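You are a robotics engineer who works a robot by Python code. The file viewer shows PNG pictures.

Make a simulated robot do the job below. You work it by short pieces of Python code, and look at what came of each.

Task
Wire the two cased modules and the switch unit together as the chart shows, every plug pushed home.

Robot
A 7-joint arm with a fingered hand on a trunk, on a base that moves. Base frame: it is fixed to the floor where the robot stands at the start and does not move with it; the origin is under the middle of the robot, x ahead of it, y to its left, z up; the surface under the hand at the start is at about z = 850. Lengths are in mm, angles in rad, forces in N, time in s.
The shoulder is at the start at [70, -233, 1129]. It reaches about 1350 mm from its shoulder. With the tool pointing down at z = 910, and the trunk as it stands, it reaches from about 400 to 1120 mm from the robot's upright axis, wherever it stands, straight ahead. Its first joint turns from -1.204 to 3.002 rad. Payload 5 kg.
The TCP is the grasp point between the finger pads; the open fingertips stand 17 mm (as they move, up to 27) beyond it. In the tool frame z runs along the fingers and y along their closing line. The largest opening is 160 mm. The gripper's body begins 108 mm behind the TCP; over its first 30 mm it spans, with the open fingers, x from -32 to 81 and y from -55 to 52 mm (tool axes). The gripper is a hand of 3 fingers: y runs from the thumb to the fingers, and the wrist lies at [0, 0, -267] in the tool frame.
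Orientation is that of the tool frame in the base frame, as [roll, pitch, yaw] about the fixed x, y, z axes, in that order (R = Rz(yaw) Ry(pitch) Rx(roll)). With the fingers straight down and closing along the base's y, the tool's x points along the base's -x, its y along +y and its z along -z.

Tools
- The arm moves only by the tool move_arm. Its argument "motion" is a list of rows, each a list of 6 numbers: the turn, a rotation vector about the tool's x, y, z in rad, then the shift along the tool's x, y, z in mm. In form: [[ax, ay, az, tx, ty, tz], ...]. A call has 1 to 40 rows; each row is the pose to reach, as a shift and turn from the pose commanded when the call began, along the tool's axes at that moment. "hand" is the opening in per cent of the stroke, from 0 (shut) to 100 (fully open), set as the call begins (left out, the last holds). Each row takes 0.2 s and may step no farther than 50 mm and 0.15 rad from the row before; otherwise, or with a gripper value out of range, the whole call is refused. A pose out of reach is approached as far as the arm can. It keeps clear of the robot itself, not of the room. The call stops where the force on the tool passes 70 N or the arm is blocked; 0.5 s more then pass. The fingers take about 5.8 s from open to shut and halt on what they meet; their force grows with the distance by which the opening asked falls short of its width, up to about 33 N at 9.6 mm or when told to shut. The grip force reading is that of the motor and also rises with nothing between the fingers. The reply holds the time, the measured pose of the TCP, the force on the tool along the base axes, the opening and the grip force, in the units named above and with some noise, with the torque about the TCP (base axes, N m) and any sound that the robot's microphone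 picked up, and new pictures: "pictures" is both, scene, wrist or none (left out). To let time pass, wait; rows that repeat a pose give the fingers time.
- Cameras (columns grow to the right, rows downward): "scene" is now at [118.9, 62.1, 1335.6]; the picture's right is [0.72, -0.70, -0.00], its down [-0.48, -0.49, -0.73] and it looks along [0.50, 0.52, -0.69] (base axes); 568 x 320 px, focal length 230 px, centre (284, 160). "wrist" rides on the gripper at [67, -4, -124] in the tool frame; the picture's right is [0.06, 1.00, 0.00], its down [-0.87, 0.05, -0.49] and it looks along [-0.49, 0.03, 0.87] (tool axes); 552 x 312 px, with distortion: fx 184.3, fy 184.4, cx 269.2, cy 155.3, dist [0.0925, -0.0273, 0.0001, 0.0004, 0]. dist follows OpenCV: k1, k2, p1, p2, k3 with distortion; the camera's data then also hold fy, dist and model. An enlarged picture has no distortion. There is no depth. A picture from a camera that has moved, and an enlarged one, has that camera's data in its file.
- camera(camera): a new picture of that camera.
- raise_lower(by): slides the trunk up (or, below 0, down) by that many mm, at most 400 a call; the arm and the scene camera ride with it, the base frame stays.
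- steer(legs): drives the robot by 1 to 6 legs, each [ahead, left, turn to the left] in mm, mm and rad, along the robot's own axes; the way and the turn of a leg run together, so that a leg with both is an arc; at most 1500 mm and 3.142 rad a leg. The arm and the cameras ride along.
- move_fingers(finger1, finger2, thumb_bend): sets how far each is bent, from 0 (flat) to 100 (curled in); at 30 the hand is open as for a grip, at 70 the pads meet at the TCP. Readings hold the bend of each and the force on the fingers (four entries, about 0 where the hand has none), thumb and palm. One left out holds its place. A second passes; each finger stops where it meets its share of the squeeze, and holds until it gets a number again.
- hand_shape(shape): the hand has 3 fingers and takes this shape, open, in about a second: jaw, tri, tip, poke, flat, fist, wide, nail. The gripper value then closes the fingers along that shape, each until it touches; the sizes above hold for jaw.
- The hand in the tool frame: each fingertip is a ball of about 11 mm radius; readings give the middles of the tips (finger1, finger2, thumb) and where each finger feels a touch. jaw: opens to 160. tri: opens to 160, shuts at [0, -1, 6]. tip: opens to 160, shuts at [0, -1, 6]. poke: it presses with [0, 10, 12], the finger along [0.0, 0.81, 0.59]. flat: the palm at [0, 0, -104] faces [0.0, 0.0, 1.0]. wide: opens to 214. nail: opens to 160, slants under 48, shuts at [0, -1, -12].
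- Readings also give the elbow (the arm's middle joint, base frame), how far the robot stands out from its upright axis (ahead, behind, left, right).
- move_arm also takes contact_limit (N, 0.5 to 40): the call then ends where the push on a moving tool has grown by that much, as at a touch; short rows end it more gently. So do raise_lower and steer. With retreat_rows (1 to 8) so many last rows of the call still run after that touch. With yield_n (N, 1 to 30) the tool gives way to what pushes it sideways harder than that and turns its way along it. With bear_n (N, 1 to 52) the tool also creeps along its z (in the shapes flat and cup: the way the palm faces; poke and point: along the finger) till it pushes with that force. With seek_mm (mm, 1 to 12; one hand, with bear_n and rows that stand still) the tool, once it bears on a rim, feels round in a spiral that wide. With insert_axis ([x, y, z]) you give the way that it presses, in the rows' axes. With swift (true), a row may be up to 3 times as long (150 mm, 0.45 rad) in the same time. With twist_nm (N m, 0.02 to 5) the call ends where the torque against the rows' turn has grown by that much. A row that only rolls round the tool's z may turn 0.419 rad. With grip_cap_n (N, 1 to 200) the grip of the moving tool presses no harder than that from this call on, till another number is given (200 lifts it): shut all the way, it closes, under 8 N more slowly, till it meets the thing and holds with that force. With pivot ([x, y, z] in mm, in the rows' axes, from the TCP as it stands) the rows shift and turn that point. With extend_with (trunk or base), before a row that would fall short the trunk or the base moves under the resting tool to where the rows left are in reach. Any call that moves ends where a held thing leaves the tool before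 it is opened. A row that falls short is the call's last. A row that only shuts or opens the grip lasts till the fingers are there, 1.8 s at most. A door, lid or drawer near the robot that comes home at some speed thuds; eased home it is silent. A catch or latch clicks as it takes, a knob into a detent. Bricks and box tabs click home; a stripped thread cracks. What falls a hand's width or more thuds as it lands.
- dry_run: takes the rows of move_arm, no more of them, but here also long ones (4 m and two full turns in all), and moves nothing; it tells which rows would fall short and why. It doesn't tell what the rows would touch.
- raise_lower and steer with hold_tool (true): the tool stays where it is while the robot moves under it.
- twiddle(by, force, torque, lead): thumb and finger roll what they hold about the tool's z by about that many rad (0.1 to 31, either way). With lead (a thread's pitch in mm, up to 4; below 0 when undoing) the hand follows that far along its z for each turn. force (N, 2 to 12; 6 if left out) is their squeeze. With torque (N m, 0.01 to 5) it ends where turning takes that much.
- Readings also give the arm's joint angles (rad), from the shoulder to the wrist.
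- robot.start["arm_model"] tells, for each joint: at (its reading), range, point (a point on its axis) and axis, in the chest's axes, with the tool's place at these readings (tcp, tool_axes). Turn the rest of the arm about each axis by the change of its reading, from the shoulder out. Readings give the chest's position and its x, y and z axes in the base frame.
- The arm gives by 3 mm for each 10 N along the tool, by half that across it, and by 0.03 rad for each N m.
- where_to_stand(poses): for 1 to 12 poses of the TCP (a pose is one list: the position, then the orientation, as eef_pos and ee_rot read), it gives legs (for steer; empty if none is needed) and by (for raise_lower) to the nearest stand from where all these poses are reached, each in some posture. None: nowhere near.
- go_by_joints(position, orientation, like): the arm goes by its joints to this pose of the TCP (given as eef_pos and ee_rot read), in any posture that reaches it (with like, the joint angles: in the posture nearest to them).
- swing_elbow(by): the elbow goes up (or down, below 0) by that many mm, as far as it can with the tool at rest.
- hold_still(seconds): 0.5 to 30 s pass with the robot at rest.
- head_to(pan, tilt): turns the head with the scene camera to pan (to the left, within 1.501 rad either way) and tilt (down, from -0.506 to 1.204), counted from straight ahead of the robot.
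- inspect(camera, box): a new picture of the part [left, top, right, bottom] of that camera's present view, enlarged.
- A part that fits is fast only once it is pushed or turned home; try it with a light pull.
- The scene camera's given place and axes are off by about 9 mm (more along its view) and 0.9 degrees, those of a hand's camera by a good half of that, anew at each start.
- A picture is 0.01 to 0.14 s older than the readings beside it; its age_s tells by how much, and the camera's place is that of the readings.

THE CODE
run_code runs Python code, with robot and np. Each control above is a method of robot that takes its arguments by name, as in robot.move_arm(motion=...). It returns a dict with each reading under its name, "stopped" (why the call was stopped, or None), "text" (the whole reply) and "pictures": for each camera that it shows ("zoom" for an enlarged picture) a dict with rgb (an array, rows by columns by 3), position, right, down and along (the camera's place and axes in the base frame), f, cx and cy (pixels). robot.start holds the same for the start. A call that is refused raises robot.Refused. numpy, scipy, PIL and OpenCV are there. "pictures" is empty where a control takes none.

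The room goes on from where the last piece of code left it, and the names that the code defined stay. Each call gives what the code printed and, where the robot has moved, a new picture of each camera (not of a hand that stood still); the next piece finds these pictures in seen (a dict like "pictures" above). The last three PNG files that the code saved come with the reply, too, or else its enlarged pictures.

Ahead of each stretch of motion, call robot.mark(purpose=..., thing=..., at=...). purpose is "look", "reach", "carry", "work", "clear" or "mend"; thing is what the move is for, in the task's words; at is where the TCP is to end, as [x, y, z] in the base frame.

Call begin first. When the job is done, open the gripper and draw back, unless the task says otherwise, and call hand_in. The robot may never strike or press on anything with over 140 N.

Request:
begin()

```text
The code runs in /workdir/runs/start0.
time_s: 0.0
eef_pos: [685.1, -114.9, 1272.5]
ee_rot: [3.14, -0.002, 3.14]
force: [0.0, 0.1, 0.3]
ft_torque: [-0.03, -0.02, 0.0]
finger_gap: 160.1
grasp_force: 0.1
shape: jaw
bend: [30.0, 30.0, 30.0]
finger forces: [0.0, 0.1, 0.0, 0.0, 0.0, 0.0]
fingertips: [[15.1, 90.3, 6.9], [-14.2, 90.2, 7.4], [-0.1, -92.3, 4.9]]
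joint angles: [2.644, 0.358, -2.154, 1.641, -1.461, 0.96, 1.028]
elbow: [342.4, -401.1, 1590.1]
trunk travel left (down, up): [-519.0, 421.0]
robot x, y, heading: [1.3, 3.7, 0.004]
stands out: [750.0, 280.0, 280.0, 500.0]
chest position: [3.9, -3.2, 1128.1]
chest axes: [[1.0, 0.0, -0.0037], [0.0, 1.0, 0.0028], [0.0037, -0.0028, 1.0]]
head pan, tilt: [0.799, 0.757]
at 0 s; pictures: scene, wrist
```

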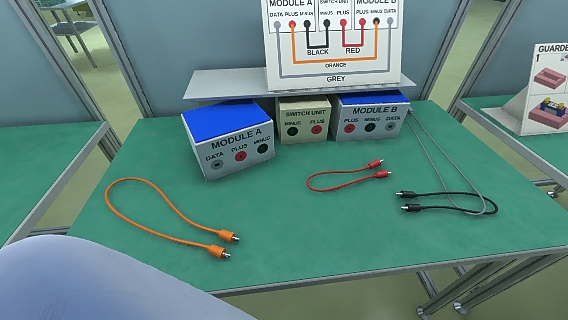

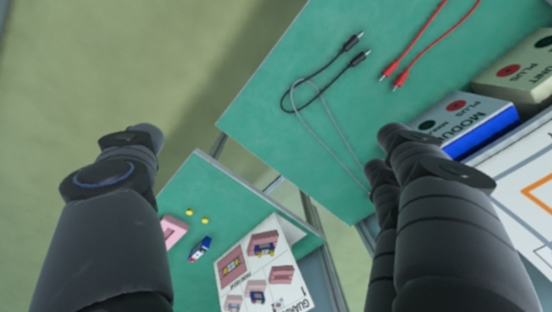

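```python
from PIL import Image
import json
print(robot.start.keys())
print(robot.start['text'])
print(robot.start['arm_model'])
for k,v in robot.start['pictures'].items():
    print(k,{a:b for a,b in v.items() if a!='rgb'})
def save(p,name,scale=1):
    im=Image.fromarray(np.asarray(p['rgb']).astype(np.uint8))
    if scale!=1: im=im.resize((int(im.width*scale),int(im.height*scale)),Image.LANCZOS)
    im.save(name)
z1=robot.inspect(camera='scene',box=[250,0,420,96])
print(z1['text']); print({a:b for a,b in z1['pictures']['zoom'].items() if a!='rgb'}, z1['pictures']['zoom']['rgb'].shape)
z2=robot.inspect(camera='scene',box=[170,80,430,200])
z3=robot.inspect(camera='scene',box=[370,90,520,230])
save(z1['pictures']['zoom'],'a.png');save(z2['pictures']['zoom'],'b.png');save(z3['pictures']['zoom'],'c.png')
```

```text
dict_keys(['stopped', 'text', 'time_s', 'eef_pos', 'ee_rot', 'force', 'ft_torque', 'finger_gap', 'grasp_force', 'shape', 'bend', 'finger forces', 'fingertips', 'joint angles', 'elbow', 'trunk travel left (down, up)', 'robot x, y, heading', 'stands out', 'chest position', 'chest axes', 'head pan, tilt', 'pictures', 'arm_model'])
time_s: 0.0
eef_pos: [685.1, -114.9, 1272.5]
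ee_rot: [3.14, -0.002, 3.14]
force: [0.0, 0.1, 0.3]
ft_torque: [-0.03, -0.02, 0.0]
finger_gap: 160.1
grasp_force: 0.1
shape: jaw
bend: [30.0, 30.0, 30.0]
finger forces: [0.0, 0.1, 0.0, 0.0, 0.0, 0.0]
fingertips: [[15.1, 90.3, 6.9], [-14.2, 90.2, 7.4], [-0.1, -92.3, 4.9]]
joint angles: [2.644, 0.358, -2.154, 1.641, -1.461, 0.96, 1.028]
elbow: [342.4, -401.1, 1590.1]
trunk travel left (down, up): [-519.0, 421.0]
robot x, y, heading: [1.3, 3.7, 0.004]
stands out: [750.0, 280.0, 280.0, 500.0]
chest position: [3.9, -3.2, 1128.1]
chest axes: [[1.0, 0.0, -0.0037], [0.0, 1.0, 0.0028], [0.0037, -0.0028, 1.0]]
head pan, tilt: [0.799, 0.757]
{'at': [2.64435, 0.35797, -2.15321, 1.64061, -1.46102, 0.95958, 1.02835], 'range': [[-1.15192, 2.96706], [-0.40143, 2.56563], [-2.56563, 2.56563], [0.03491, 2.51327], [-1.46608, 1.46608], [-2.00713, 2.00713], [-3.00197, 3.00197]], 'point': [[65.9, -142.1, 1.2], [65.9, -230.0, 1.4], [140.6, -288.7, 140.6], [338.5, -396.0, 465.0], [607.4, -65.7, 469.5], [673.8, -105.8, 416.0], [674.1, -106.1, 361.0]], 'axis': [[0.0, -1.0, 0.0028], [0.8806, -0.0013, -0.4738], [0.4437, -0.348, 0.8258], [-0.6442, 0.5167, 0.5639], [0.4861, -0.2926, 0.8234], [0.5163, 0.8564, -0.0005], [0.0064, -0.0044, -1.0]], 'slides': [False, False, False, False, False, False, False], 'tcp': [675.5, -107.0, 149.3], 'tool_axes': [[-1.0, 0.0001, -0.0064], [0.0001, 1.0, -0.0044], [0.0064, -0.0044, -1.0]]}
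scene {'position': array([ 118.9,   62.1, 1335.6]), 'right': array([ 0.7171, -0.6969, -0.0046]), 'down': array([-0.4818, -0.491 , -0.7259]), 'along': array([ 0.5036,  0.5227, -0.6878]), 'f': 230.2, 'cx': 284.0, 'cy': 160.0, 'age_s': 0.049}
wrist {'position': array([ 618.1, -118.7, 1395.5]), 'right': array([-0.0622,  0.9981,  0.0021]), 'down': array([0.8704, 0.0532, 0.4895]), 'along': array([ 0.4884,  0.0323, -0.872 ]), 'f': 184.3, 'cx': 269.2, 'cy': 155.3, 'fy': 184.4, 'dist': array([ 0.0925, -0.0273,  0.0001,  0.0004,  0.    ]), 'model': 'radial', 'age_s': 0.018}
3.33 times; it has an f, cx and cy of its own
{'position': array([ 118.9,   62.1, 1335.6]), 'right': array([ 0.7171, -0.6969, -0.0046]), 'down': array([-0.4818, -0.491 , -0.7259]), 'along': array([ 0.5036,  0.5227, -0.6878]), 'f': 767.5, 'cx': 114.0, 'cy': 533.3, 'age_s': 0.049} (320, 568, 3)
at 0 s; pictures: a.png, b.png, c.png
```

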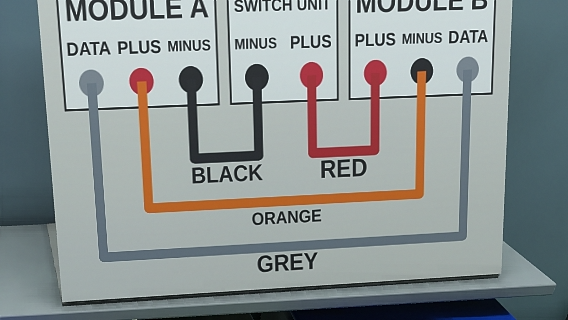

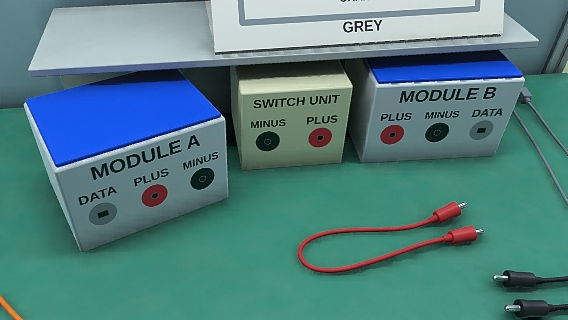

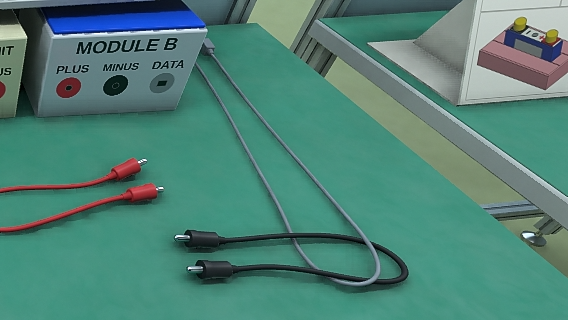

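```python
def zoom(cam,box):
    return robot.inspect(camera=cam,box=box)['pictures']['zoom']
def zc(cam,u,v,w=95):
    W,H=(568,320) if cam=='scene' else (552,312)
    h=w*H/W
    l=min(max(u-w/2,0),W-w); t=min(max(v-h/2,0),H-h)
    return zoom(cam,[l,t,l+w,t+h])
Z={}
Z['A']=zc('scene',236,152,110)
Z['S']=zc('scene',305,122,95)
Z['B']=zc('scene',375,118,95)
for k,n in zip('ASB','abc'): save(Z[k],n+'.png',2)
```

```text
at 0 s; pictures: a.png, b.png, c.png
```

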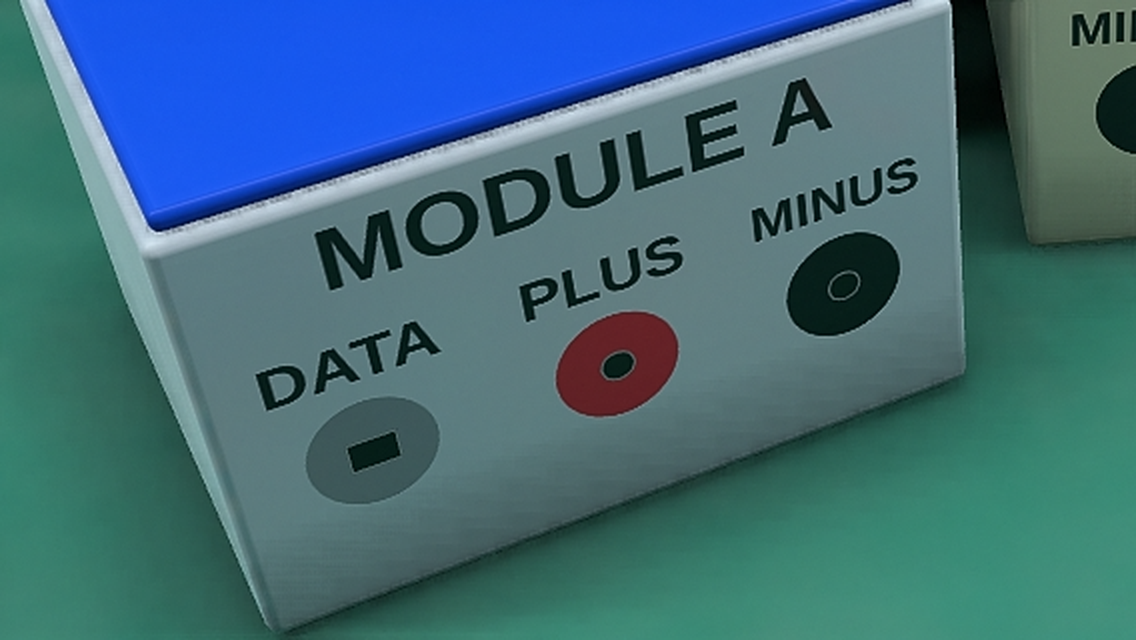

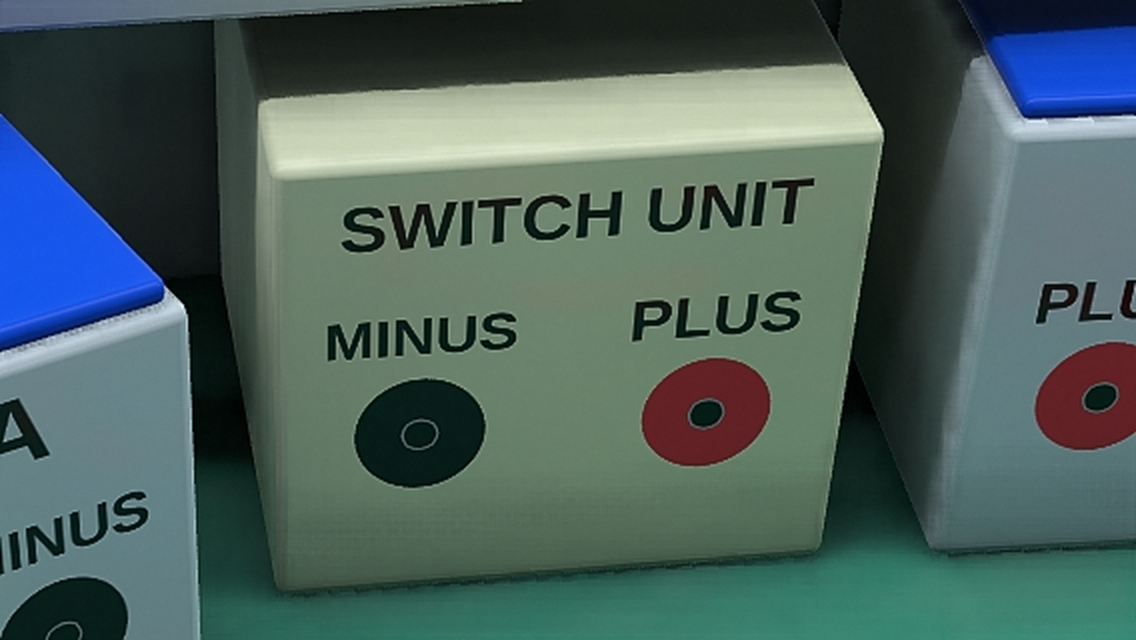

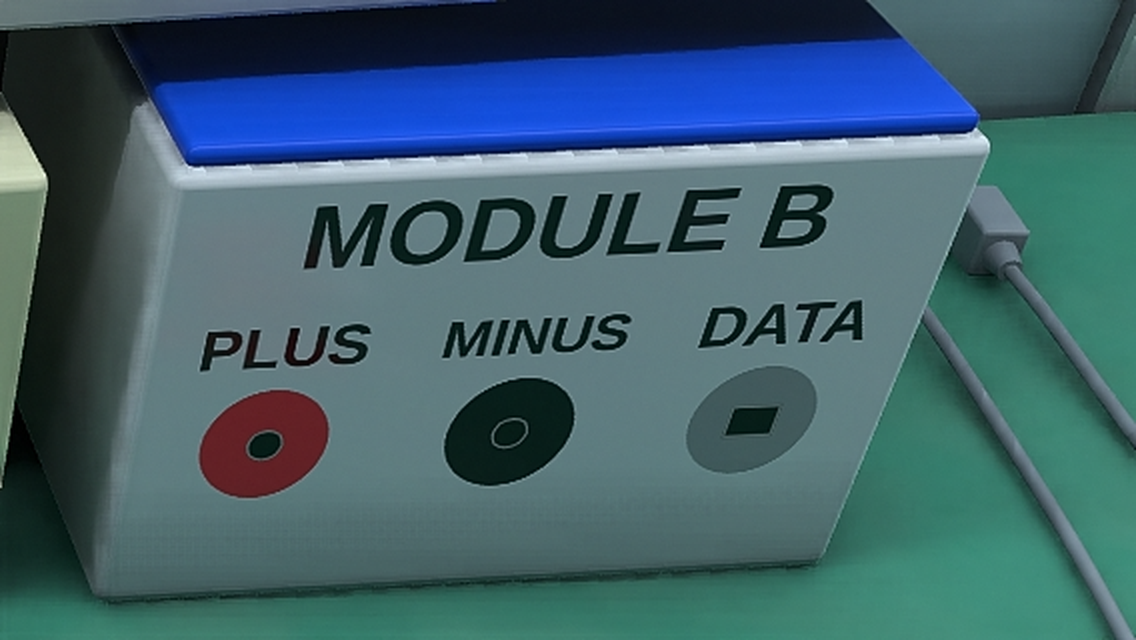

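```python
Z['O']=zc('scene',222,245,95)
Z['R']=zc('scene',378,170,95)
Z['K']=zc('scene',445,200,125)
for k,n in zip('ORK','abc'): save(Z[k],n+'.png',2)
```

```text
at 0 s; pictures: a.png, b.png, c.png
```

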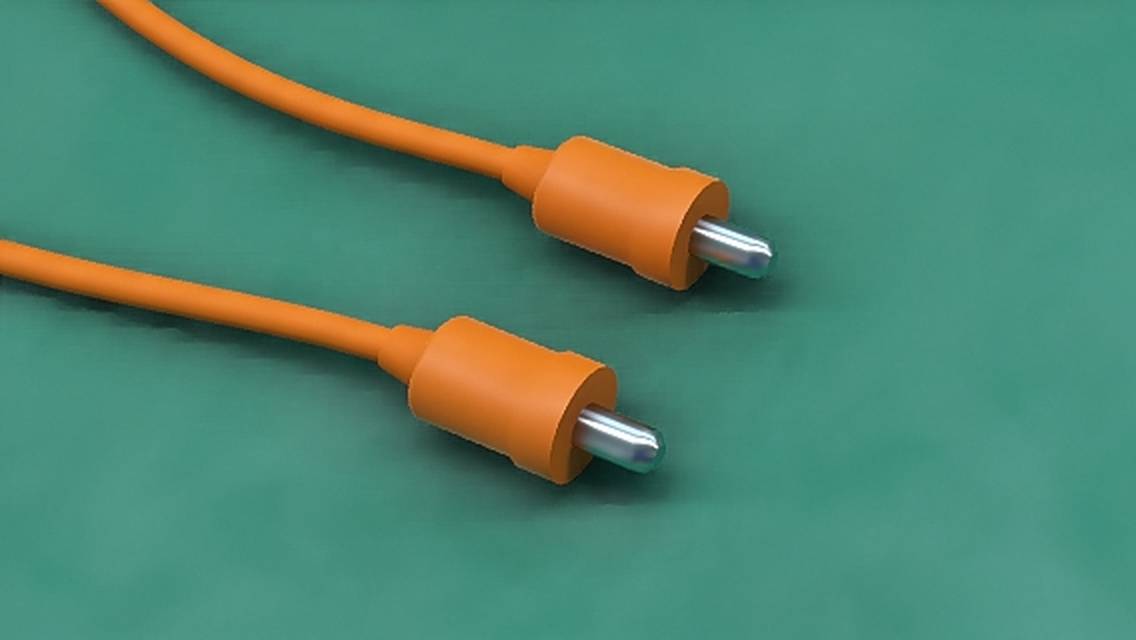

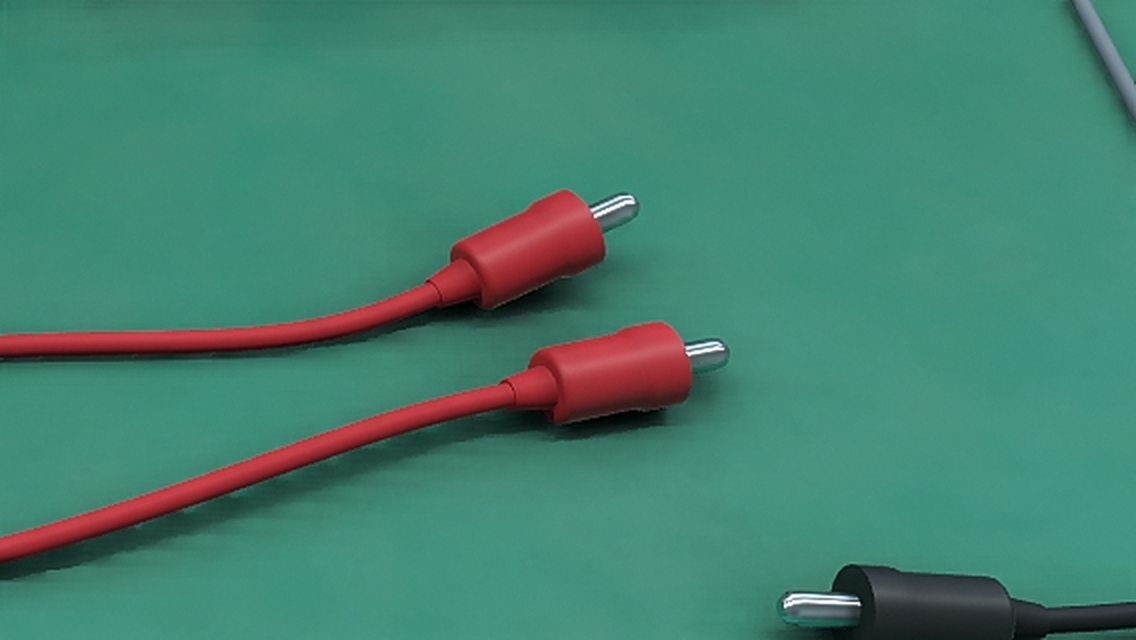

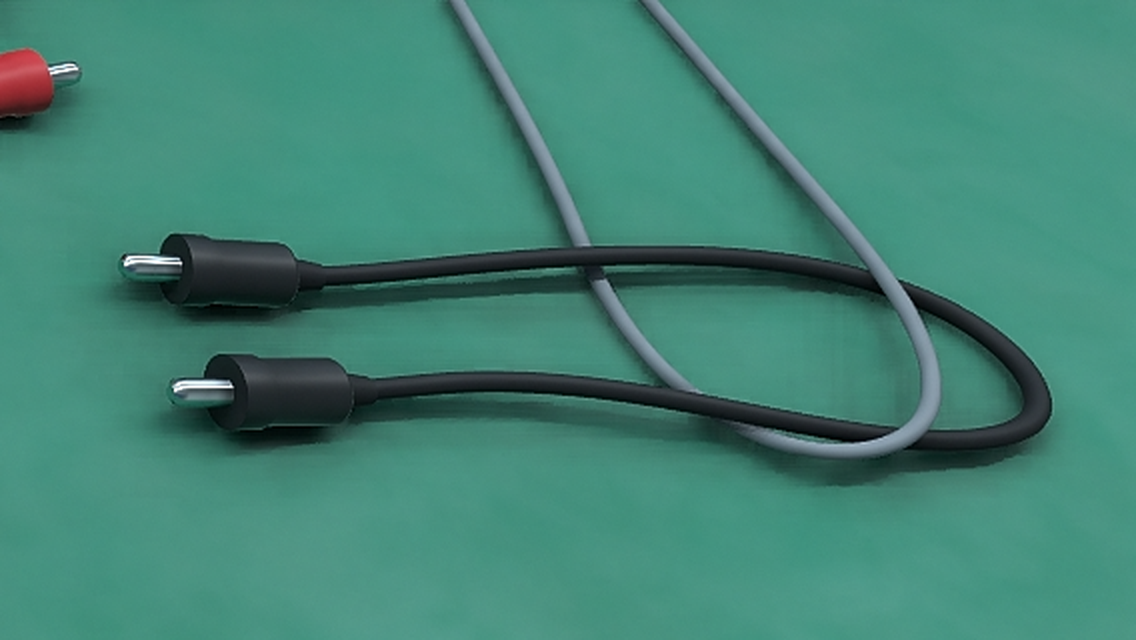

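```python
Z['w1']=zoom('wrist',[260,0,460,113])
Z['w2']=zoom('wrist',[390,20,552,160])
Z['w3']=zoom('wrist',[270,90,470,240])
for k,n in zip(['w1','w2','w3'],'abc'): save(Z[k],n+'.png',2)
for k in Z: print(k,{a:b for a,b in Z[k].items() if a in('f','cx','cy')},Z[k]['rgb'].shape)
```

```text
A {'f': 1188.4, 'cx': 531.7, 'cy': 201.3} (320, 568, 3)
S {'f': 1374.6, 'cx': 158.6, 'cy': 386.9} (320, 568, 3)
B {'f': 1374.6, 'cx': -259.3, 'cy': 410.7} (320, 568, 3)
O {'f': 1374.6, 'cx': 654.1, 'cy': -347.5} (320, 568, 3)
R {'f': 1374.6, 'cx': -277.2, 'cy': 100.3} (320, 568, 3)
K {'f': 1046.2, 'cx': -447.6, 'cy': -21.8} (320, 568, 3)
w1 {'f': 534.7, 'cx': 29.6, 'cy': 429.5} (315, 552, 3)
w2 {'f': 437.7, 'cx': -97.9, 'cy': 303.7} (315, 552, 3)
w3 {'f': 392.3, 'cx': 75.0, 'cy': 137.3} (315, 552, 3)
at 0 s; pictures: a.png, b.png, c.png
```

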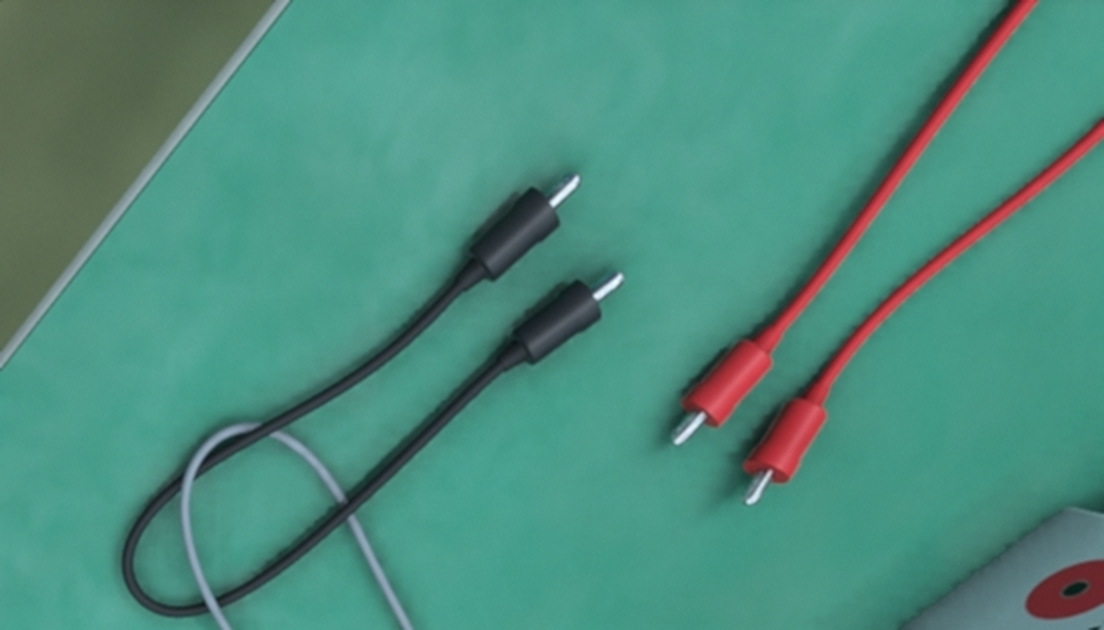

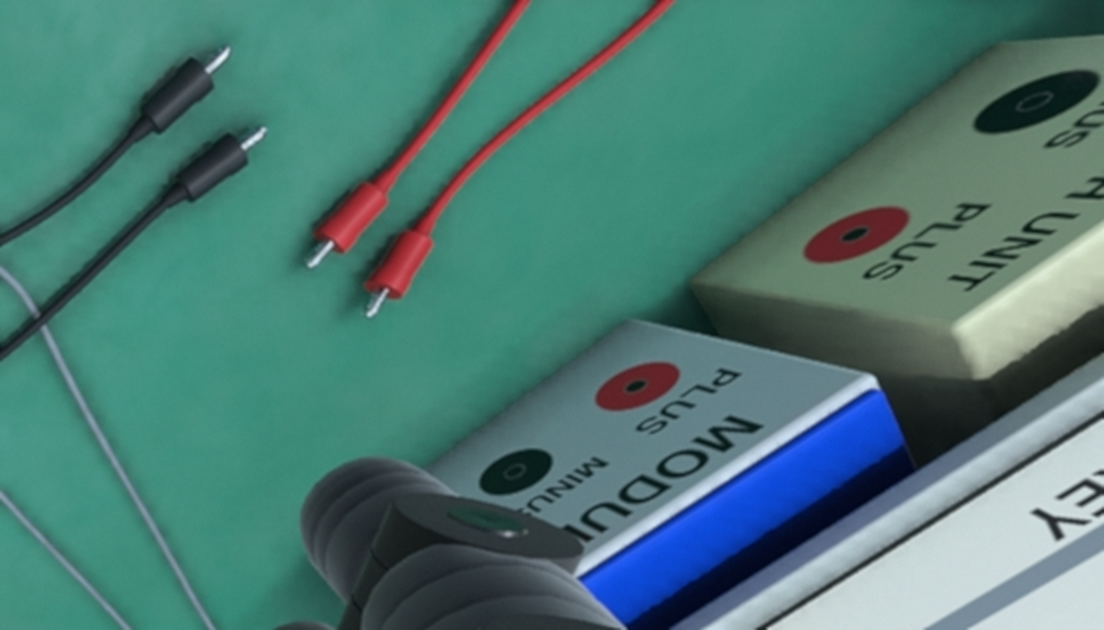

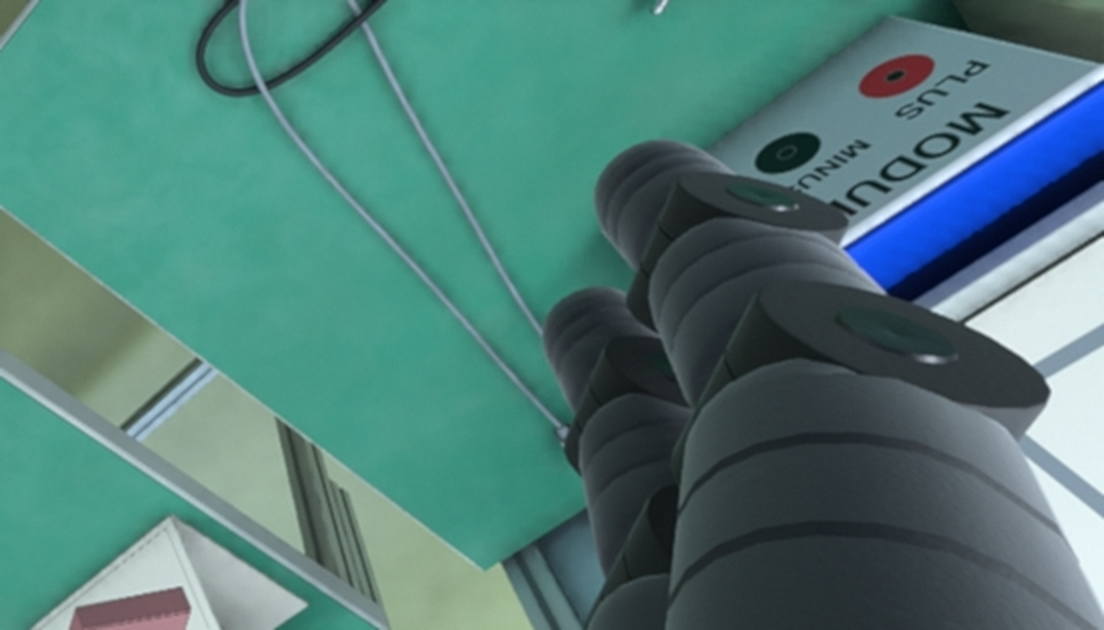

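```python
import cv2
from scipy.spatial.transform import Rotation as Rot
np.set_printoptions(precision=1,suppress=True,linewidth=160)
def ray(p,u,v,s=1):
    # u,v in picture scaled by s (continuous coords, pixel edges)
    u=u/s; v=v/s
    x=(u-p['cx'])/p['f']; y=(v-p['cy'])/p.get('fy',p['f'])
    if 'dist' in p and p['dist'] is not None:
        K=np.array([[p['f'],0,p['cx']],[0,p.get('fy',p['f']),p['cy']],[0,0,1.]])
        x,y=cv2.undistortPoints(np.array([[[u,v]]],float),K,np.array(p['dist'],float))[0,0]
    d=np.array(p['right'])*x+np.array(p['down'])*y+np.array(p['along'])
    return np.array(p['position'],float),d/np.linalg.norm(d)
def onz(p,u,v,z,s=1):
    o,d=ray(p,u,v,s); return o+d*(z-o[2])/d[2]
def tri(*rays):
    A=np.zeros((3,3));b=np.zeros(3)
    for o,d in rays:
        M=np.eye(3)-np.outer(d,d);A+=M;b+=M@o
    x=np.linalg.solve(A,b)
    return x,[round(float(np.linalg.norm(np.cross(x-o,d))),1) for o,d in rays]
def proj(p,X,s=1):
    X=np.atleast_2d(X)-np.array(p['position'])
    c=np.stack([X@np.array(p['right']),X@np.array(p['down']),X@np.array(p['along'])],1)
    x=c[:,0]/c[:,2];y=c[:,1]/c[:,2]
    if 'dist' in p and p['dist'] is not None:
        k1,k2,p1,p2,k3=p['dist'];r2=x*x+y*y;k=1+k1*r2+k2*r2*r2+k3*r2**3
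        x,y=x*k+2*p1*x*y+p2*(r2+2*x*x),y*k+p1*(r2+2*y*y)+2*p2*x*y
    return np.stack([x*p['f']+p['cx'],y*p.get('fy',p['f'])+p['cy']],1)*s
print('S-',tri(ray(Z['S'],420,434,2),ray(Z['w2'],1035,102,2)))
print('S+',tri(ray(Z['S'],707,412,2),ray(Z['w2'],855,235,2)))
print('B+',tri(ray(Z['B'],265,444,2),ray(Z['w2'],637,386,2)))
print('B-',tri(ray(Z['B'],510,432,2),ray(Z['w2'],515,471,2)))
print('S br',tri(ray(Z['S'],820,548,2),ray(Z['w2'],692,282,2)))
print('B bl',tri(ray(Z['B'],97,597,2),ray(Z['w2'],632,320,2)))
print('red tip1',tri(ray(Z['R'],636,203,2),ray(Z['w1'],749,501,2)))
print('red tip2',tri(ray(Z['R'],728,352,2),ray(Z['w1'],675,441,2)))
print('blk tip1',tri(ray(Z['K'],120,266,2),ray(Z['w1'],622,275,2)))
print('blk tip2',tri(ray(Z['K'],168,392,2),ray(Z['w1'],577,177,2)))
S0=robot.start['pictures']['scene']
def topview(p,z,x0,x1,y0,y1,res=1.0):
    xs=np.arange(x1,x0,-res); ys=np.arange(y1,y0,-res)
    X,Y=np.meshgrid(xs,ys,indexing='ij')
    uv=proj(p,np.stack([X.ravel(),Y.ravel(),np.full(X.size,z)],1))-0.5
    im=cv2.remap(np.asarray(p['rgb']).astype(np.uint8),uv[:,0].reshape(X.shape).astype(np.float32),uv[:,1].reshape(X.shape).astype(np.float32),cv2.INTER_CUBIC)
    for x in range(int(np.ceil(x0/100)*100),int(x1),100):
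        r=int((x1-x)/res);cv2.line(im,(0,r),(im.shape[1],r),(255,255,255),1);cv2.putText(im,str(x),(2,r-2),0,0.4,(255,255,0))
    for y in range(int(np.ceil(y0/100)*100),int(y1),100):
        c=int((y1-y)/res);cv2.line(im,(c,0),(c,im.shape[0]),(255,255,255),1);cv2.putText(im,str(y),(c+2,12),0,0.4,(255,255,0))
    return im
Image.fromarray(topview(S0,850,-300,1300,-400,1200,1.6)).save('a.png')
```

```text
S- (array([572.1, 493.9, 883.3]), [7.8, 7.8])
S+ (array([637.2, 444.7, 882.8]), [7.6, 7.6])
B+ (array([723.8, 372.3, 881.3]), [7.4, 7.4])
B- (array([780. , 327.2, 879.5]), [6.8, 6.8])
S br (array([670.9, 423.2, 827.9]), [8.1, 8.1])
B bl (array([695.1, 399.8, 826.7]), [7.9, 7.9])
red tip1 (array([699.4, 223.6, 847.4]), [5.7, 5.7])
red tip2 (array([675.4, 183. , 838.8]), [5.1, 5.1])
blk tip1 (array([607.4, 135.5, 839.1]), [4.0, 4.0])
blk tip2 (array([571.9, 103.9, 841.1]), [3.0, 3.0])
at 0 s; pictures: a.png
```

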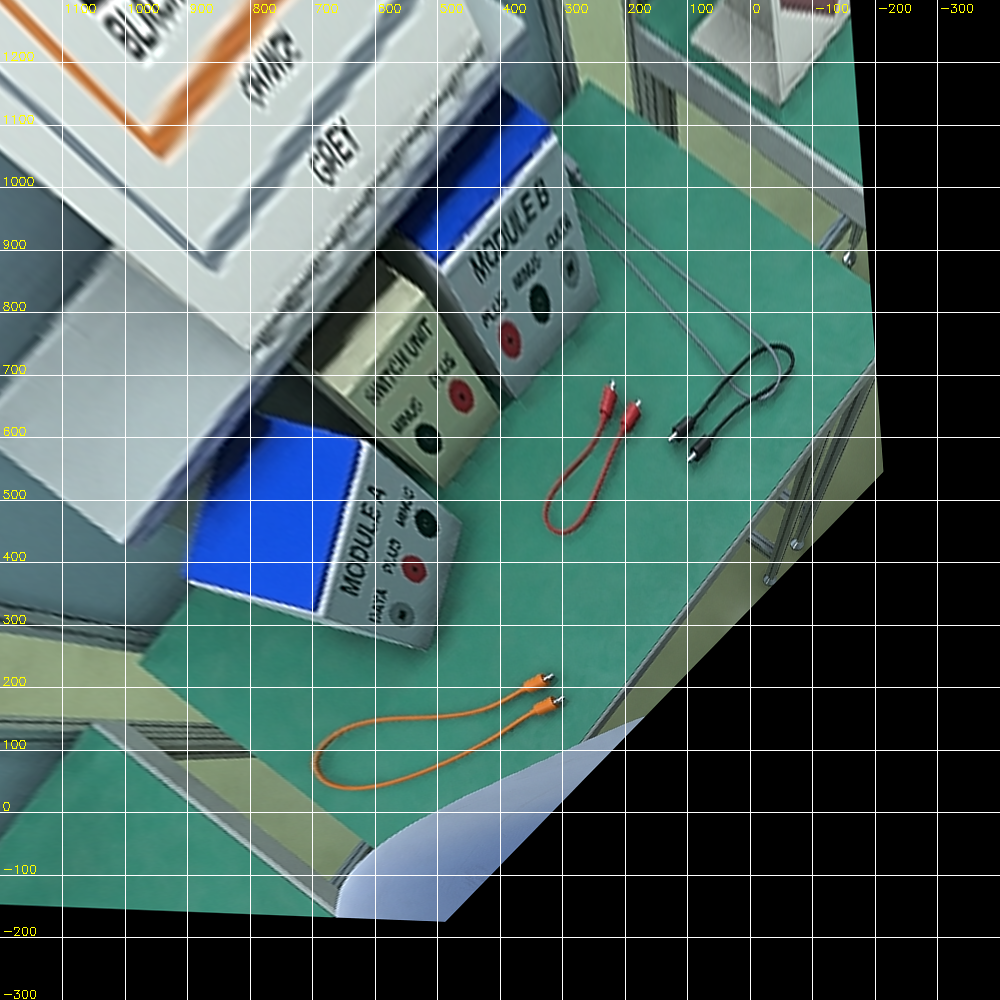

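```python
zt=850
def P(k,u,v,z): return onz(Z[k],u,v,z,2)
for nm,k,pts in [('o1','O',[(775,263),(700,236),(555,180),(505,162)]),('o2','O',[(664,455),(584,424),(432,363),(381,343)]),
                 ('r1','R',[(638,203),(583,224),(473,277),(432,294)]),('r2','R',[(729,352),(675,360),(548,386),(507,393)]),
                 ('k1','K',[(119,266),(177,269),(293,274),(323,276)]),('k2','K',[(167,392),(227,392),(345,390),(376,389)])]:
    q=[P(k,u,v,zt+10.5) for u,v in pts]
    d=q[0]-q[3]
    print(nm,q[1],[round(np.linalg.norm(q[i]-q[i+1]),1) for i in range(3)],round(np.degrees(np.arctan2(d[1],d[0])),1))
for k,a,b,socks in [('A',(277,634),(965,372),[(374,451),(618,365),(844,285),(150,250),(948,8)]),('S',(280,592),(820,548),[(420,434),(707,412),(276,175),(880,135)]),('B',(97,597),(820,560),[(265,444),(510,432),(751,421),(180,186),(988,146)])]:
    A=P(k,*a,zt);B=P(k,*b,zt);d=(B-A)/np.linalg.norm(B-A);n=np.array([-d[1],d[0],0])
    print(k,A,B,np.linalg.norm(B-A),np.degrees(np.arctan2(n[1],n[0])))
    for u,v in socks:
        o,r=ray(Z[k],u,v,2);X=o+r*((A-o)@n)/(r@n);print('   ',X,round((X-A)@d,1))
def Rdown(h,t=0):
    # tool -x points along heading h (deg); t>0 leans the wrist back
    return Rot.from_euler('z',h,degrees=True).as_matrix()@Rot.from_euler('y',-t,degrees=True).as_matrix()@np.diag([-1.,1,-1])
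def eul(R): return Rot.from_matrix(R).as_euler('xyz')
poses={'r1':([660,228,868],-10),'r2':([630,195,868],-28),'k1':([622,105,868],135),'o1':([205,345,868],-70),'o2':([168,330,868],-70),'g':([1000,275,868],45),
'AD':([295,480,910],74),'A-':([425,445,910],74),'S-':([540,450,910],52),'BD':([785,250,910],52)}
for k,(p,h) in poses.items():
    r=robot.where_to_stand(poses=[list(map(float,p))+list(eul(Rdown(h+15)))])
    print(k,r['text'])
print(robot.where_to_stand(poses=[list(map(float,p))+list(eul(Rdown(h+15))) for p,h in poses.values()])['text'])
```

```text
o1 [211.5 322.2 860.5] [np.float64(15.6), np.float64(31.3), np.float64(10.9)] -64.9
o2 [176.3 307.1 860.5] [np.float64(16.0), np.float64(31.4), np.float64(10.7)] -64.8
r1 [662.5 219.3 860.5] [np.float64(17.7), np.float64(37.2), np.float64(12.8)] -16.2
r2 [635.8 180.6 860.5] [np.float64(13.8), np.float64(33.4), np.float64(10.4)] -31.2
k1 [594.3 117.  860.5] [np.float64(16.1), np.float64(32.2), np.float64(8.2)] 132.0
k2 [563.8  88.5 860.5] [np.float64(16.1), np.float64(32.0), np.float64(8.5)] 136.6
A [259.7 514.7 850. ] [462.6 461.5 850. ] 209.8163951104752 75.31984219112353
    [296.  505.2 901. ] 37.6
    [361.7 488.  900.5] 105.4
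    [427.2 470.8 900.1] 173.2
    [261.3 514.2 983.9] 1.7
    [462.5 461.6 980.6] 209.6
S [518.  490.7 850. ] [639.5 398.4 850. ] 152.5787273293716 52.771977142447305
    [548.2 467.7 900.2] 38.0
    [609.9 420.8 900.2] 115.5
    [518.7 490.1 981.4] 0.9
    [638.7 399.  981. ] 151.5
B [661.5 375.8 850. ] [821.5 242.  850. ] 208.59435512489438 50.094330979502296
    [690.8 351.3 900.1] 38.2
    [742.4 308.1 900.2] 105.5
    [793.8 265.2 899.9] 172.4
    [662.4 375.1 980.3] 1.1
    [820.5 242.8 981.7] 207.3
r1 legs: []
by: 0.0
r2 legs: []
by: 0.0
k1 legs: []
by: 0.0
o1 legs: [[-75.0, 75.0, 0.0]]
by: -100.0
o2 legs: [[0.0, 75.0, 0.0]]
by: -100.0
g legs: [[75.0, 0.0, 0.0], [0.0, 0.0, 0.524]]
by: 0.0
AD legs: [[0.0, 0.0, 0.262]]
by: 0.0
A- legs: [[0.0, 75.0, 0.0]]
by: 0.0
S- legs: [[0.0, 75.0, 0.0]]
by: 0.0
BD legs: []
by: 0.0
legs: [[75.0, 0.0, 0.0], [0.0, 0.0, 0.524]]
by: 0.0
at 0 s; pictures: scene, wrist
```

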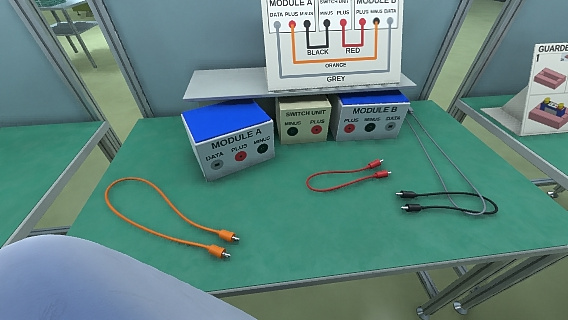

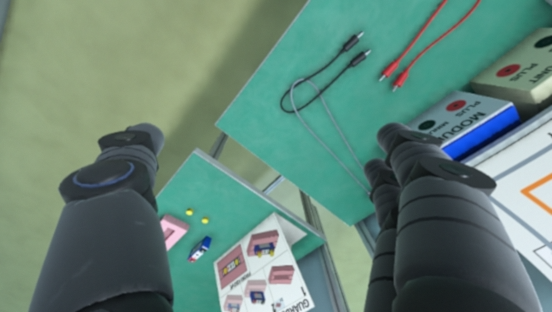

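```python
from scipy.optimize import least_squares
AM=robot.start['arm_model']
q0=np.array(AM['at']);QR=np.array(AM['range']);PT=np.array(AM['point']);AX=np.array(AM['axis']);AX/=np.linalg.norm(AX,axis=1)[:,None]
def rod(a,t):
    K=np.array([[0,-a[2],a[1]],[a[2],0,-a[0]],[-a[1],a[0],0]]);return np.eye(3)+np.sin(t)*K+(1-np.cos(t))*K@K
def fk(q):
    R=np.eye(3);t=np.zeros(3);pts=[];axs=[]
    for i in range(7):
        pts.append(R@PT[i]+t);axs.append(R@AX[i])
        Ri=rod(AX[i],q[i]-q0[i]);ti=PT[i]-Ri@PT[i]
        t=R@ti+t;R=R@Ri
    return R@np.array(AM['tcp'])+t,R@np.array(AM['tool_axes']).T,np.array(pts),np.array(axs)
QM=QR.mean(1);QH=(QR[:,1]-QR[:,0])/2
def ik(p,R,q,it=60):
    q=q.copy()
    for k in range(it):
        pp,RR,pts,axs=fk(q)
        e=np.r_[(p-pp)/500,Rot.from_matrix(R@RR.T).as_rotvec()]
        J=np.vstack([np.cross(axs,pp-pts).T/500,axs.T])
        Ji=J.T@np.linalg.inv(J@J.T+1e-4*np.eye(6))
        g=-((q-QM)/QH)**7/QH*0.3
        dq=Ji@e+(np.eye(7)-Ji@J)@g*(k<it-6)
        m=np.abs(dq).max()
        if m>0.3:dq*=0.3/m
        q=np.clip(q+dq,QR[:,0],QR[:,1])
    pp,RR,pts,axs=fk(q)
    err=np.linalg.norm(p-pp)+200*np.linalg.norm(Rot.from_matrix(R@RR.T).as_rotvec())
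    return q,err,pts
import time
t0=time.time()
for turn in [30,45,60,75]:
  for dz in [-150,0]:
    Rb=Rot.from_euler('z',turn,degrees=True).as_matrix();c=np.array([3.9,-3.2,1128+dz])
    out=[]
    for k,(p,h) in poses.items():
        best=None
        for j7 in [-1.5,1.5]:
            qq=q0.copy();qq[6]=j7
            q,err,pts=ik(Rb.T@(np.array(p)-c),Rb.T@Rdown(h),qq,40)
            m=np.min(QH-np.abs(q-QM)) if err<3 else -1
            if best is None or m>best[0]:best=(m,q)
        out.append('%s %.2f(j%d,%.1f)'%(k,best[0],np.argmin(QH-np.abs(best[1]-QM))+1,best[1][6]))
    print(turn,dz,' '.join(out))
print(time.time()-t0)
```

```text
30 -150 r1 0.29(j5,2.1) r2 0.28(j5,2.4) k1 0.24(j5,-0.5) o1 0.29(j4,-2.2) o2 0.25(j4,-2.1) g 0.08(j3,0.3) AD 0.34(j2,1.3) A- 0.41(j5,1.0) S- 0.37(j5,1.2) BD 0.25(j5,0.7)
30 0 r1 0.32(j5,2.1) r2 0.30(j5,2.5) k1 0.26(j4,-0.4) o1 0.24(j4,-2.1) o2 0.20(j4,-2.0) g 0.23(j5,0.4) AD 0.29(j2,1.3) A- 0.43(j5,1.1) S- 0.40(j5,1.3) BD 0.29(j5,0.8)
45 -150 r1 0.17(j5,2.1) r2 0.16(j5,2.5) k1 0.07(j5,-0.4) o1 0.18(j4,-2.0) o2 0.15(j4,-1.9) g 0.08(j3,0.4) AD 0.41(j5,1.4) A- 0.36(j5,1.1) S- 0.31(j5,1.3) BD 0.14(j5,0.7)
45 0 r1 0.22(j5,2.2) r2 0.21(j5,2.5) k1 0.13(j5,-0.4) o1 0.12(j4,-2.0) o2 0.09(j4,-1.9) g 0.18(j5,0.5) AD 0.44(j5,1.4) A- 0.39(j5,1.2) S- 0.35(j5,1.3) BD 0.19(j5,0.8)
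60 -150 r1 -1.00(j3,-3.0) r2 -1.00(j3,-3.0) k1 -1.00(j1,-0.4) o1 0.06(j4,-1.9) o2 0.04(j4,-1.8) g -1.00(j3,0.4) AD 0.35(j5,1.5) A- 0.27(j5,1.2) S- 0.21(j5,1.3) BD -1.00(j3,0.7)
60 0 r1 0.03(j5,2.2) r2 0.00(j5,2.5) k1 -1.00(j5,-0.4) o1 0.00(j4,-1.8) o2 -1.00(j4,-1.7) g 0.07(j5,0.5) AD 0.31(j4,1.5) A- 0.31(j4,1.3) S- 0.26(j5,1.4) BD 0.01(j5,0.8)
75 -150 r1 -1.00(j1,-3.0) r2 -1.00(j1,-3.0) k1 -1.00(j1,-1.4) o1 -1.00(j4,-1.7) o2 -1.00(j4,-1.6) g -1.00(j1,0.3) AD 0.26(j4,1.6) A- 0.14(j5,1.3) S- 0.05(j5,1.3) BD -1.00(j1,0.7)
75 0 r1 -1.00(j5,-3.0) r2 -1.00(j5,-3.0) k1 -1.00(j4,-0.5) o1 -1.00(j4,-1.7) o2 -1.00(j4,-1.6) g -1.00(j5,0.4) AD 0.17(j4,1.6) A- 0.17(j4,1.3) S- 0.11(j5,1.4) BD -1.00(j5,0.7)
3.7457876205444336
at 0 s; pictures: none, as the robot has not moved
```

```python
poses={'r1':([640,226,868],-16),'r2':([615,193,868],-31),'k1':([610,100,868],135),'o1':([201,345,868],-65),'o2':([166,330,868],-65),'g':([1000,275,868],45),'gh':([1000,275,1000],45),
'AD':([285,460,905],75),'A-':([415,430,905],75),'S-':([525,435,905],52),'BD':([770,235,905],50)}
for turn in [25,32,40]:
  for dz in [0,100,200]:
    Rb=Rot.from_euler('z',turn,degrees=True).as_matrix();c=np.array([3.9,-3.2,1128+dz])
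    out=[]
    for k,(p,h) in poses.items():
        qq=q0.copy();qq[6]=2.8 if k[0]=='o' else 1.
        if k[0]=='o': qq[:6]=ik(Rb.T@(np.array(p)-c),Rb.T@Rdown(30),q0,40)[0][:6]
        q,err,pts=ik(Rb.T@(np.array(p)-c),Rb.T@Rdown(h+15),qq,60)
        m=np.min(QH-np.abs(q-QM)) if err<3 else -err/200
        out.append('%s %.2f(j%d,%.1f)'%(k,m,np.argmin(QH-np.abs(q-QM))+1,q[6]))
    print(turn,dz,' '.join(out))
# shelf front edge
zz=z2['pictures']['zoom']
o,d1=ray(Z['w2'],680,628,2);_,d2=ray(Z['w2'],1104,356,2);n=np.cross(d1,d2)
for uv in [(28,70),(540,40)]:
    oo,r=ray(zz,*uv);print('shelf',oo+r*((o-oo)@n)/(r@n))
```

```text
25 0 r1 0.34(j5,2.0) r2 0.34(j5,2.3) k1 0.28(j4,-0.7) o1 -0.73(j7,3.0) o2 -0.82(j7,3.0) g 0.23(j5,0.1) gh 0.07(j3,0.0) AD 0.22(j2,1.0) A- 0.38(j2,0.8) S- 0.40(j5,1.0) BD 0.31(j5,0.5)
25 100 r1 0.35(j5,2.0) r2 0.34(j5,2.3) k1 0.30(j4,-0.7) o1 -0.71(j7,3.0) o2 -0.80(j7,3.0) g 0.26(j5,0.1) gh 0.22(j3,0.1) AD 0.18(j2,1.0) A- 0.36(j2,0.8) S- 0.40(j5,1.0) BD 0.33(j5,0.5)
25 200 r1 0.35(j5,1.9) r2 0.34(j5,2.2) k1 0.33(j5,-0.7) o1 -0.64(j7,3.0) o2 -0.74(j7,3.0) g 0.28(j5,0.1) gh 0.25(j5,0.1) AD 0.16(j2,1.0) A- 0.34(j2,0.8) S- 0.38(j5,1.0) BD 0.34(j5,0.5)
32 0 r1 0.31(j5,2.0) r2 0.30(j5,2.3) k1 0.22(j4,-0.6) o1 -0.81(j7,3.0) o2 -0.90(j7,3.0) g 0.22(j5,0.1) gh 0.11(j3,0.1) AD 0.33(j2,1.1) A- 0.43(j5,0.9) S- 0.39(j5,1.0) BD 0.28(j5,0.6)
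32 100 r1 0.32(j5,2.0) r2 0.31(j5,2.3) k1 0.24(j4,-0.7) o1 -0.79(j7,3.0) o2 -0.88(j7,3.0) g 0.25(j5,0.2) gh 0.21(j5,0.1) AD 0.29(j2,1.1) A- 0.42(j5,0.9) S- 0.39(j5,1.0) BD 0.30(j5,0.6)
32 200 r1 0.33(j5,1.9) r2 0.32(j5,2.2) k1 0.30(j5,-0.7) o1 -0.72(j7,3.0) o2 -0.82(j7,3.0) g 0.28(j5,0.1) gh 0.25(j5,0.2) AD 0.27(j2,1.0) A- 0.40(j5,0.8) S- 0.38(j5,1.0) BD 0.32(j5,0.5)
40 0 r1 0.26(j5,2.0) r2 0.25(j5,2.3) k1 0.14(j4,-0.6) o1 -0.90(j7,3.0) o2 -1.00(j7,3.0) g 0.20(j5,0.2) gh 0.12(j3,0.1) AD 0.44(j5,1.2) A- 0.41(j5,0.9) S- 0.37(j5,1.1) BD 0.23(j5,0.6)
40 100 r1 0.28(j5,2.0) r2 0.27(j5,2.3) k1 0.17(j4,-0.6) o1 -0.88(j7,3.0) o2 -0.98(j7,3.0) g 0.24(j5,0.2) gh 0.19(j5,0.2) AD 0.42(j2,1.2) A- 0.40(j5,0.9) S- 0.37(j5,1.1) BD 0.26(j5,0.6)
40 200 r1 0.30(j5,2.0) r2 0.29(j5,2.3) k1 0.23(j4,-0.7) o1 -0.81(j7,3.0) o2 -0.91(j7,3.0) g 0.28(j5,0.2) gh 0.23(j5,0.2) AD 0.39(j2,1.1) A- 0.39(j5,0.9) S- 0.37(j5,1.1) BD 0.29(j5,0.6)
shelf [341.9 737.7 988.5]
shelf [975.6 284.6 973.7]
at 0 s; pictures: none, as the robot has not moved
```

```python
rng=np.random.default_rng(0)
def allsol(p,R,turn,dz,bx=0,by=0,n=14,j7=None):
    Rb=Rot.from_euler('z',turn,degrees=True).as_matrix();c=np.array([3.9+bx,-3.2+by,1128+dz]);sol=[]
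    for i in range(n):
        qq=QM+QH*rng.uniform(-.8,.8,7) if i else q0.copy()
        if j7 is not None: qq[6]=j7
        q,err,pts=ik(Rb.T@(np.array(p)-c),Rb.T@R,qq,50)
        if err<3: sol.append((np.min(QH-np.abs(q-QM)),q,Rb@pts[3]+c))
    sol.sort(key=lambda s:-s[0]);u=[]
    for s in sol:
        if all(np.abs(s[1]-t[1]).max()>0.4 for t in u):u.append(s)
    return u
for dz in [0,200,400]:
    for k in ['o1','r2','k1','AD','BD','g']:
        p,h=poses[k]
        for s in allsol(p,Rdown(h+15),30,dz)[:3]:
            print(dz,k,round(s[0],2),np.round(s[1],2),s[2])
```

```text
0 o1 0.24 [ 2.2 -0.1 -1.7  2.3 -1.   0.3 -2.5] [ 525.3  149.  1434.9]
0 r2 0.31 [ 2.1  0.6 -2.1  2.1 -1.1  0.3  2.3] [ 679.4 -205.8 1378.5]
0 k1 0.23 [ 2.2  0.8 -2.1  2.3 -1.2  0.3 -0.7] [ 669.3 -303.5 1364.9]
0 k1 0.13 [-0.9  2.4  0.9  2.3 -1.1  0.3 -0.6] [ 652.2 -291.3 1403.6]
0 AD 0.3 [ 2.2 -0.1 -1.8  2.  -1.   0.4  1.1] [ 529.3  142.6 1436.9]
0 BD 0.29 [ 2.1  0.5 -2.2  1.8 -1.2  0.4  0.6] [ 675.5 -171.1 1388.7]
0 g 0.24 [ 1.9  0.3 -2.3  1.  -1.2  0.6  0.1] [ 692.6  -32.  1305.5]
0 g 0.17 [ 2.  -0.2  2.4  1.   1.2  0.7  1.9] [ 574.8  182.  1314.3]
200 o1 0.19 [ 1.8 -0.2 -2.   2.2 -1.1 -0.1 -2.5] [ 562.2  229.4 1421.4]
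200 r2 0.33 [ 1.8  0.6 -2.1  2.1 -1.1 -0.   2.2] [ 733.2 -174.4 1408.3]
200 k1 0.31 [ 1.8  0.8 -2.1  2.2 -1.2 -0.1 -0.7] [ 724.7 -271.3 1401.8]
200 k1 0.0 [-1.1  2.5  0.7  2.2 -0.9 -0.1 -0.7] [ 711.2 -213.9 1497.8]
200 AD 0.24 [ 1.8 -0.2 -1.9  1.9 -1.1  0.1  1. ] [ 574.5  208.2 1453.1]
200 BD 0.33 [ 1.8  0.6 -2.1  1.7 -1.1  0.1  0.5] [ 728.8 -156.3 1434. ]
200 g 0.29 [ 1.7  0.3 -2.1  0.9 -1.2  0.4  0.1] [ 720.4  -29.8 1358.7]
200 g 0.13 [ 1.7 -0.3  2.2  0.9  1.1  0.4  1.9] [ 592.5  207.5 1363.6]
200 g 0.06 [ 0.8  0.   0.   1.1  0.  -1.9 -2.2] [564.6  37.5 978.9]
400 o1 0.03 [ 0.   0.1 -1.1  2.   0.1 -2.   0.8] [ 209.  -146.4  968.1]
400 o1 0.03 [-0.1 -0.1 -0.9  2.  -0.3 -2.   0.9] [ 120.1 -138.4  970.3]
400 o1 0.0 [ 0.2  0.1 -1.3  2.   0.7 -2.   0.5] [ 317.1 -121.6  986.7]
400 r2 0.37 [ 1.4  0.6 -2.   1.8 -1.1 -0.3  2. ] [ 728.5 -169.2 1422.6]
400 r2 0.04 [ 0.1 -0.1 -0.1  1.9 -0.2 -2.  -0.5] [212.2 -90.3 973.4]
400 r2 0.0 [ 0.2  0.2 -0.5  1.9  0.7 -2.  -0.9] [ 341.6 -201.4  992.5]
400 k1 0.39 [ 1.4  0.7 -2.   2.  -1.1 -0.3 -0.9] [ 720.9 -263.1 1424.3]
400 k1 0.03 [-0.   0.  -0.1  2.   0.1 -2.   2.6] [ 201.6 -174.2  967.2]
400 AD 0.24 [ 1.4 -0.2 -2.   1.7 -1.2 -0.2  0.8] [ 583.2  206.8 1433. ]
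400 BD 0.39 [ 1.5  0.5 -2.   1.5 -1.1 -0.1  0.4] [ 734.5 -137.9 1467.8]
400 BD 0.05 [ 0.3 -0.  -0.1  1.6 -0.  -1.9 -2.1] [ 360.4  -43.  1012.9]
400 g 0.4 [ 0.8 -0.  -0.   0.8  0.4 -1.6 -2.5] [ 541.7   44.6 1159.1]
400 g 0.4 [ 0.8  0.   0.   0.8 -0.  -1.6 -2.1] [ 543.4   27.1 1151.1]
400 g 0.37 [ 1.4  0.2 -2.1  0.5 -1.1  0.3 -0.1] [ 684.3   31.2 1394.8]
at 0 s; pictures: none, as the robot has not moved
```

```python
robot.mark(purpose='reach',thing='red lead: face the bench',at=[659,220,1272])
r=robot.steer(legs=[[0,0,0.49]])
print(r['text'])
robot.mark(purpose='look',thing='chart and modules',at=[659,220,1272])
r=robot.head_to(pan=0.2,tilt=0.56)
print(r['text'])
```

```text
time_s: 1.8
eef_pos: [658.5, 217.5, 1271.5]
ee_rot: [3.14, -0.002, -2.656]
force: [0.4, 0.0, -0.3]
ft_torque: [-0.02, -0.03, 0.0]
finger_gap: 160.2
grasp_force: 0.0
shape: jaw
bend: [30.0, 30.0, 30.0]
finger forces: [0.0, 0.0, 0.0, 0.1, 0.0, 0.0]
fingertips: [[15.0, 90.0, 6.6], [-15.1, 89.7, 5.7], [-0.1, -92.3, 4.9]]
joint angles: [2.644, 0.36, -2.154, 1.642, -1.461, 0.96, 1.028]
elbow: [491.9, -193.5, 1590.8]
trunk travel left (down, up): [-519.0, 421.0]
robot x, y, heading: [1.1, -2.9, 0.484]
stands out: [749.0, 280.0, 280.0, 501.0]
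chest position: [4.8, -2.2, 1129.1]
chest axes: [[0.8842, 0.4671, -0.0035], [-0.4671, 0.8842, 0.0031], [0.0045, -0.0011, 1.0]]
head pan, tilt: [0.799, 0.757]
time_s: 3.2
eef_pos: [657.6, 219.2, 1271.2]
ee_rot: [3.14, -0.002, -2.656]
force: [-0.4, 0.1, 0.0]
ft_torque: [-0.01, 0.03, 0.07]
finger_gap: 160.2
grasp_force: 0.0
shape: jaw
bend: [30.0, 30.0, 30.0]
finger forces: [0.0, 0.0, 0.0, 0.1, 0.0, 0.1]
fingertips: [[15.0, 90.0, 6.6], [-15.1, 89.7, 5.7], [-0.1, -92.3, 4.9]]
joint angles: [2.644, 0.358, -2.152, 1.641, -1.461, 0.96, 1.028]
elbow: [491.9, -193.5, 1590.8]
trunk travel left (down, up): [-519.0, 421.0]
robot x, y, heading: [1.1, -2.9, 0.484]
stands out: [750.0, 280.0, 280.0, 501.0]
chest position: [4.8, -1.9, 1129.1]
chest axes: [[0.8843, 0.467, -0.0037], [-0.467, 0.8843, 0.0028], [0.0046, -0.0008, 1.0]]
head pan, tilt: [0.202, 0.562]
at 3 s; pictures: scene, wrist
```

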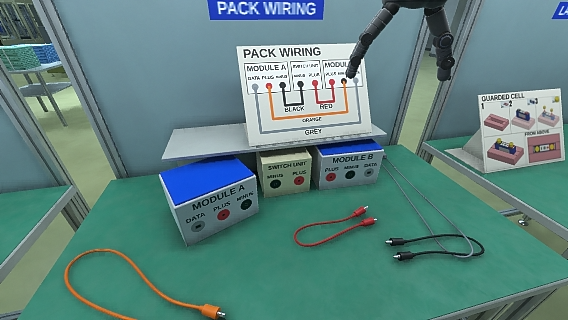

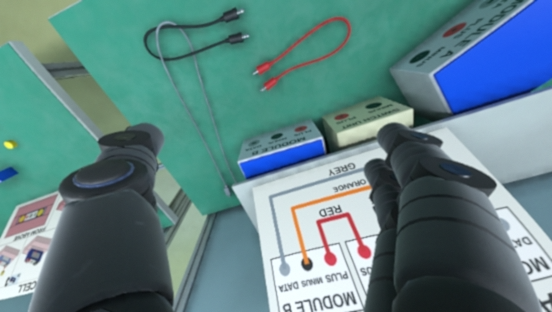

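```python
R1=r
print({a:b for a,b in seen['scene'].items() if a!='rgb'})
Z['h1']=zoom('scene',[325,0,485,90])
Z['wg']=zc('wrist',235,185,92)
Z['sg']=zc('scene',385,160,95)
for k,n in zip(['h1','wg','sg'],'abc'): save(Z[k],n+'.png',2)
```

```text
{'position': array([ 127.8,   85.8, 1354.2]), 'right': array([ 0.6, -0.8, -0. ]), 'down': array([-0.4, -0.3, -0.8]), 'along': array([ 0.7,  0.5, -0.5]), 'f': 230.2, 'cx': 284.0, 'cy': 160.0, 'age_s': 0.052}
at 3 s; pictures: a.png, b.png, c.png
```

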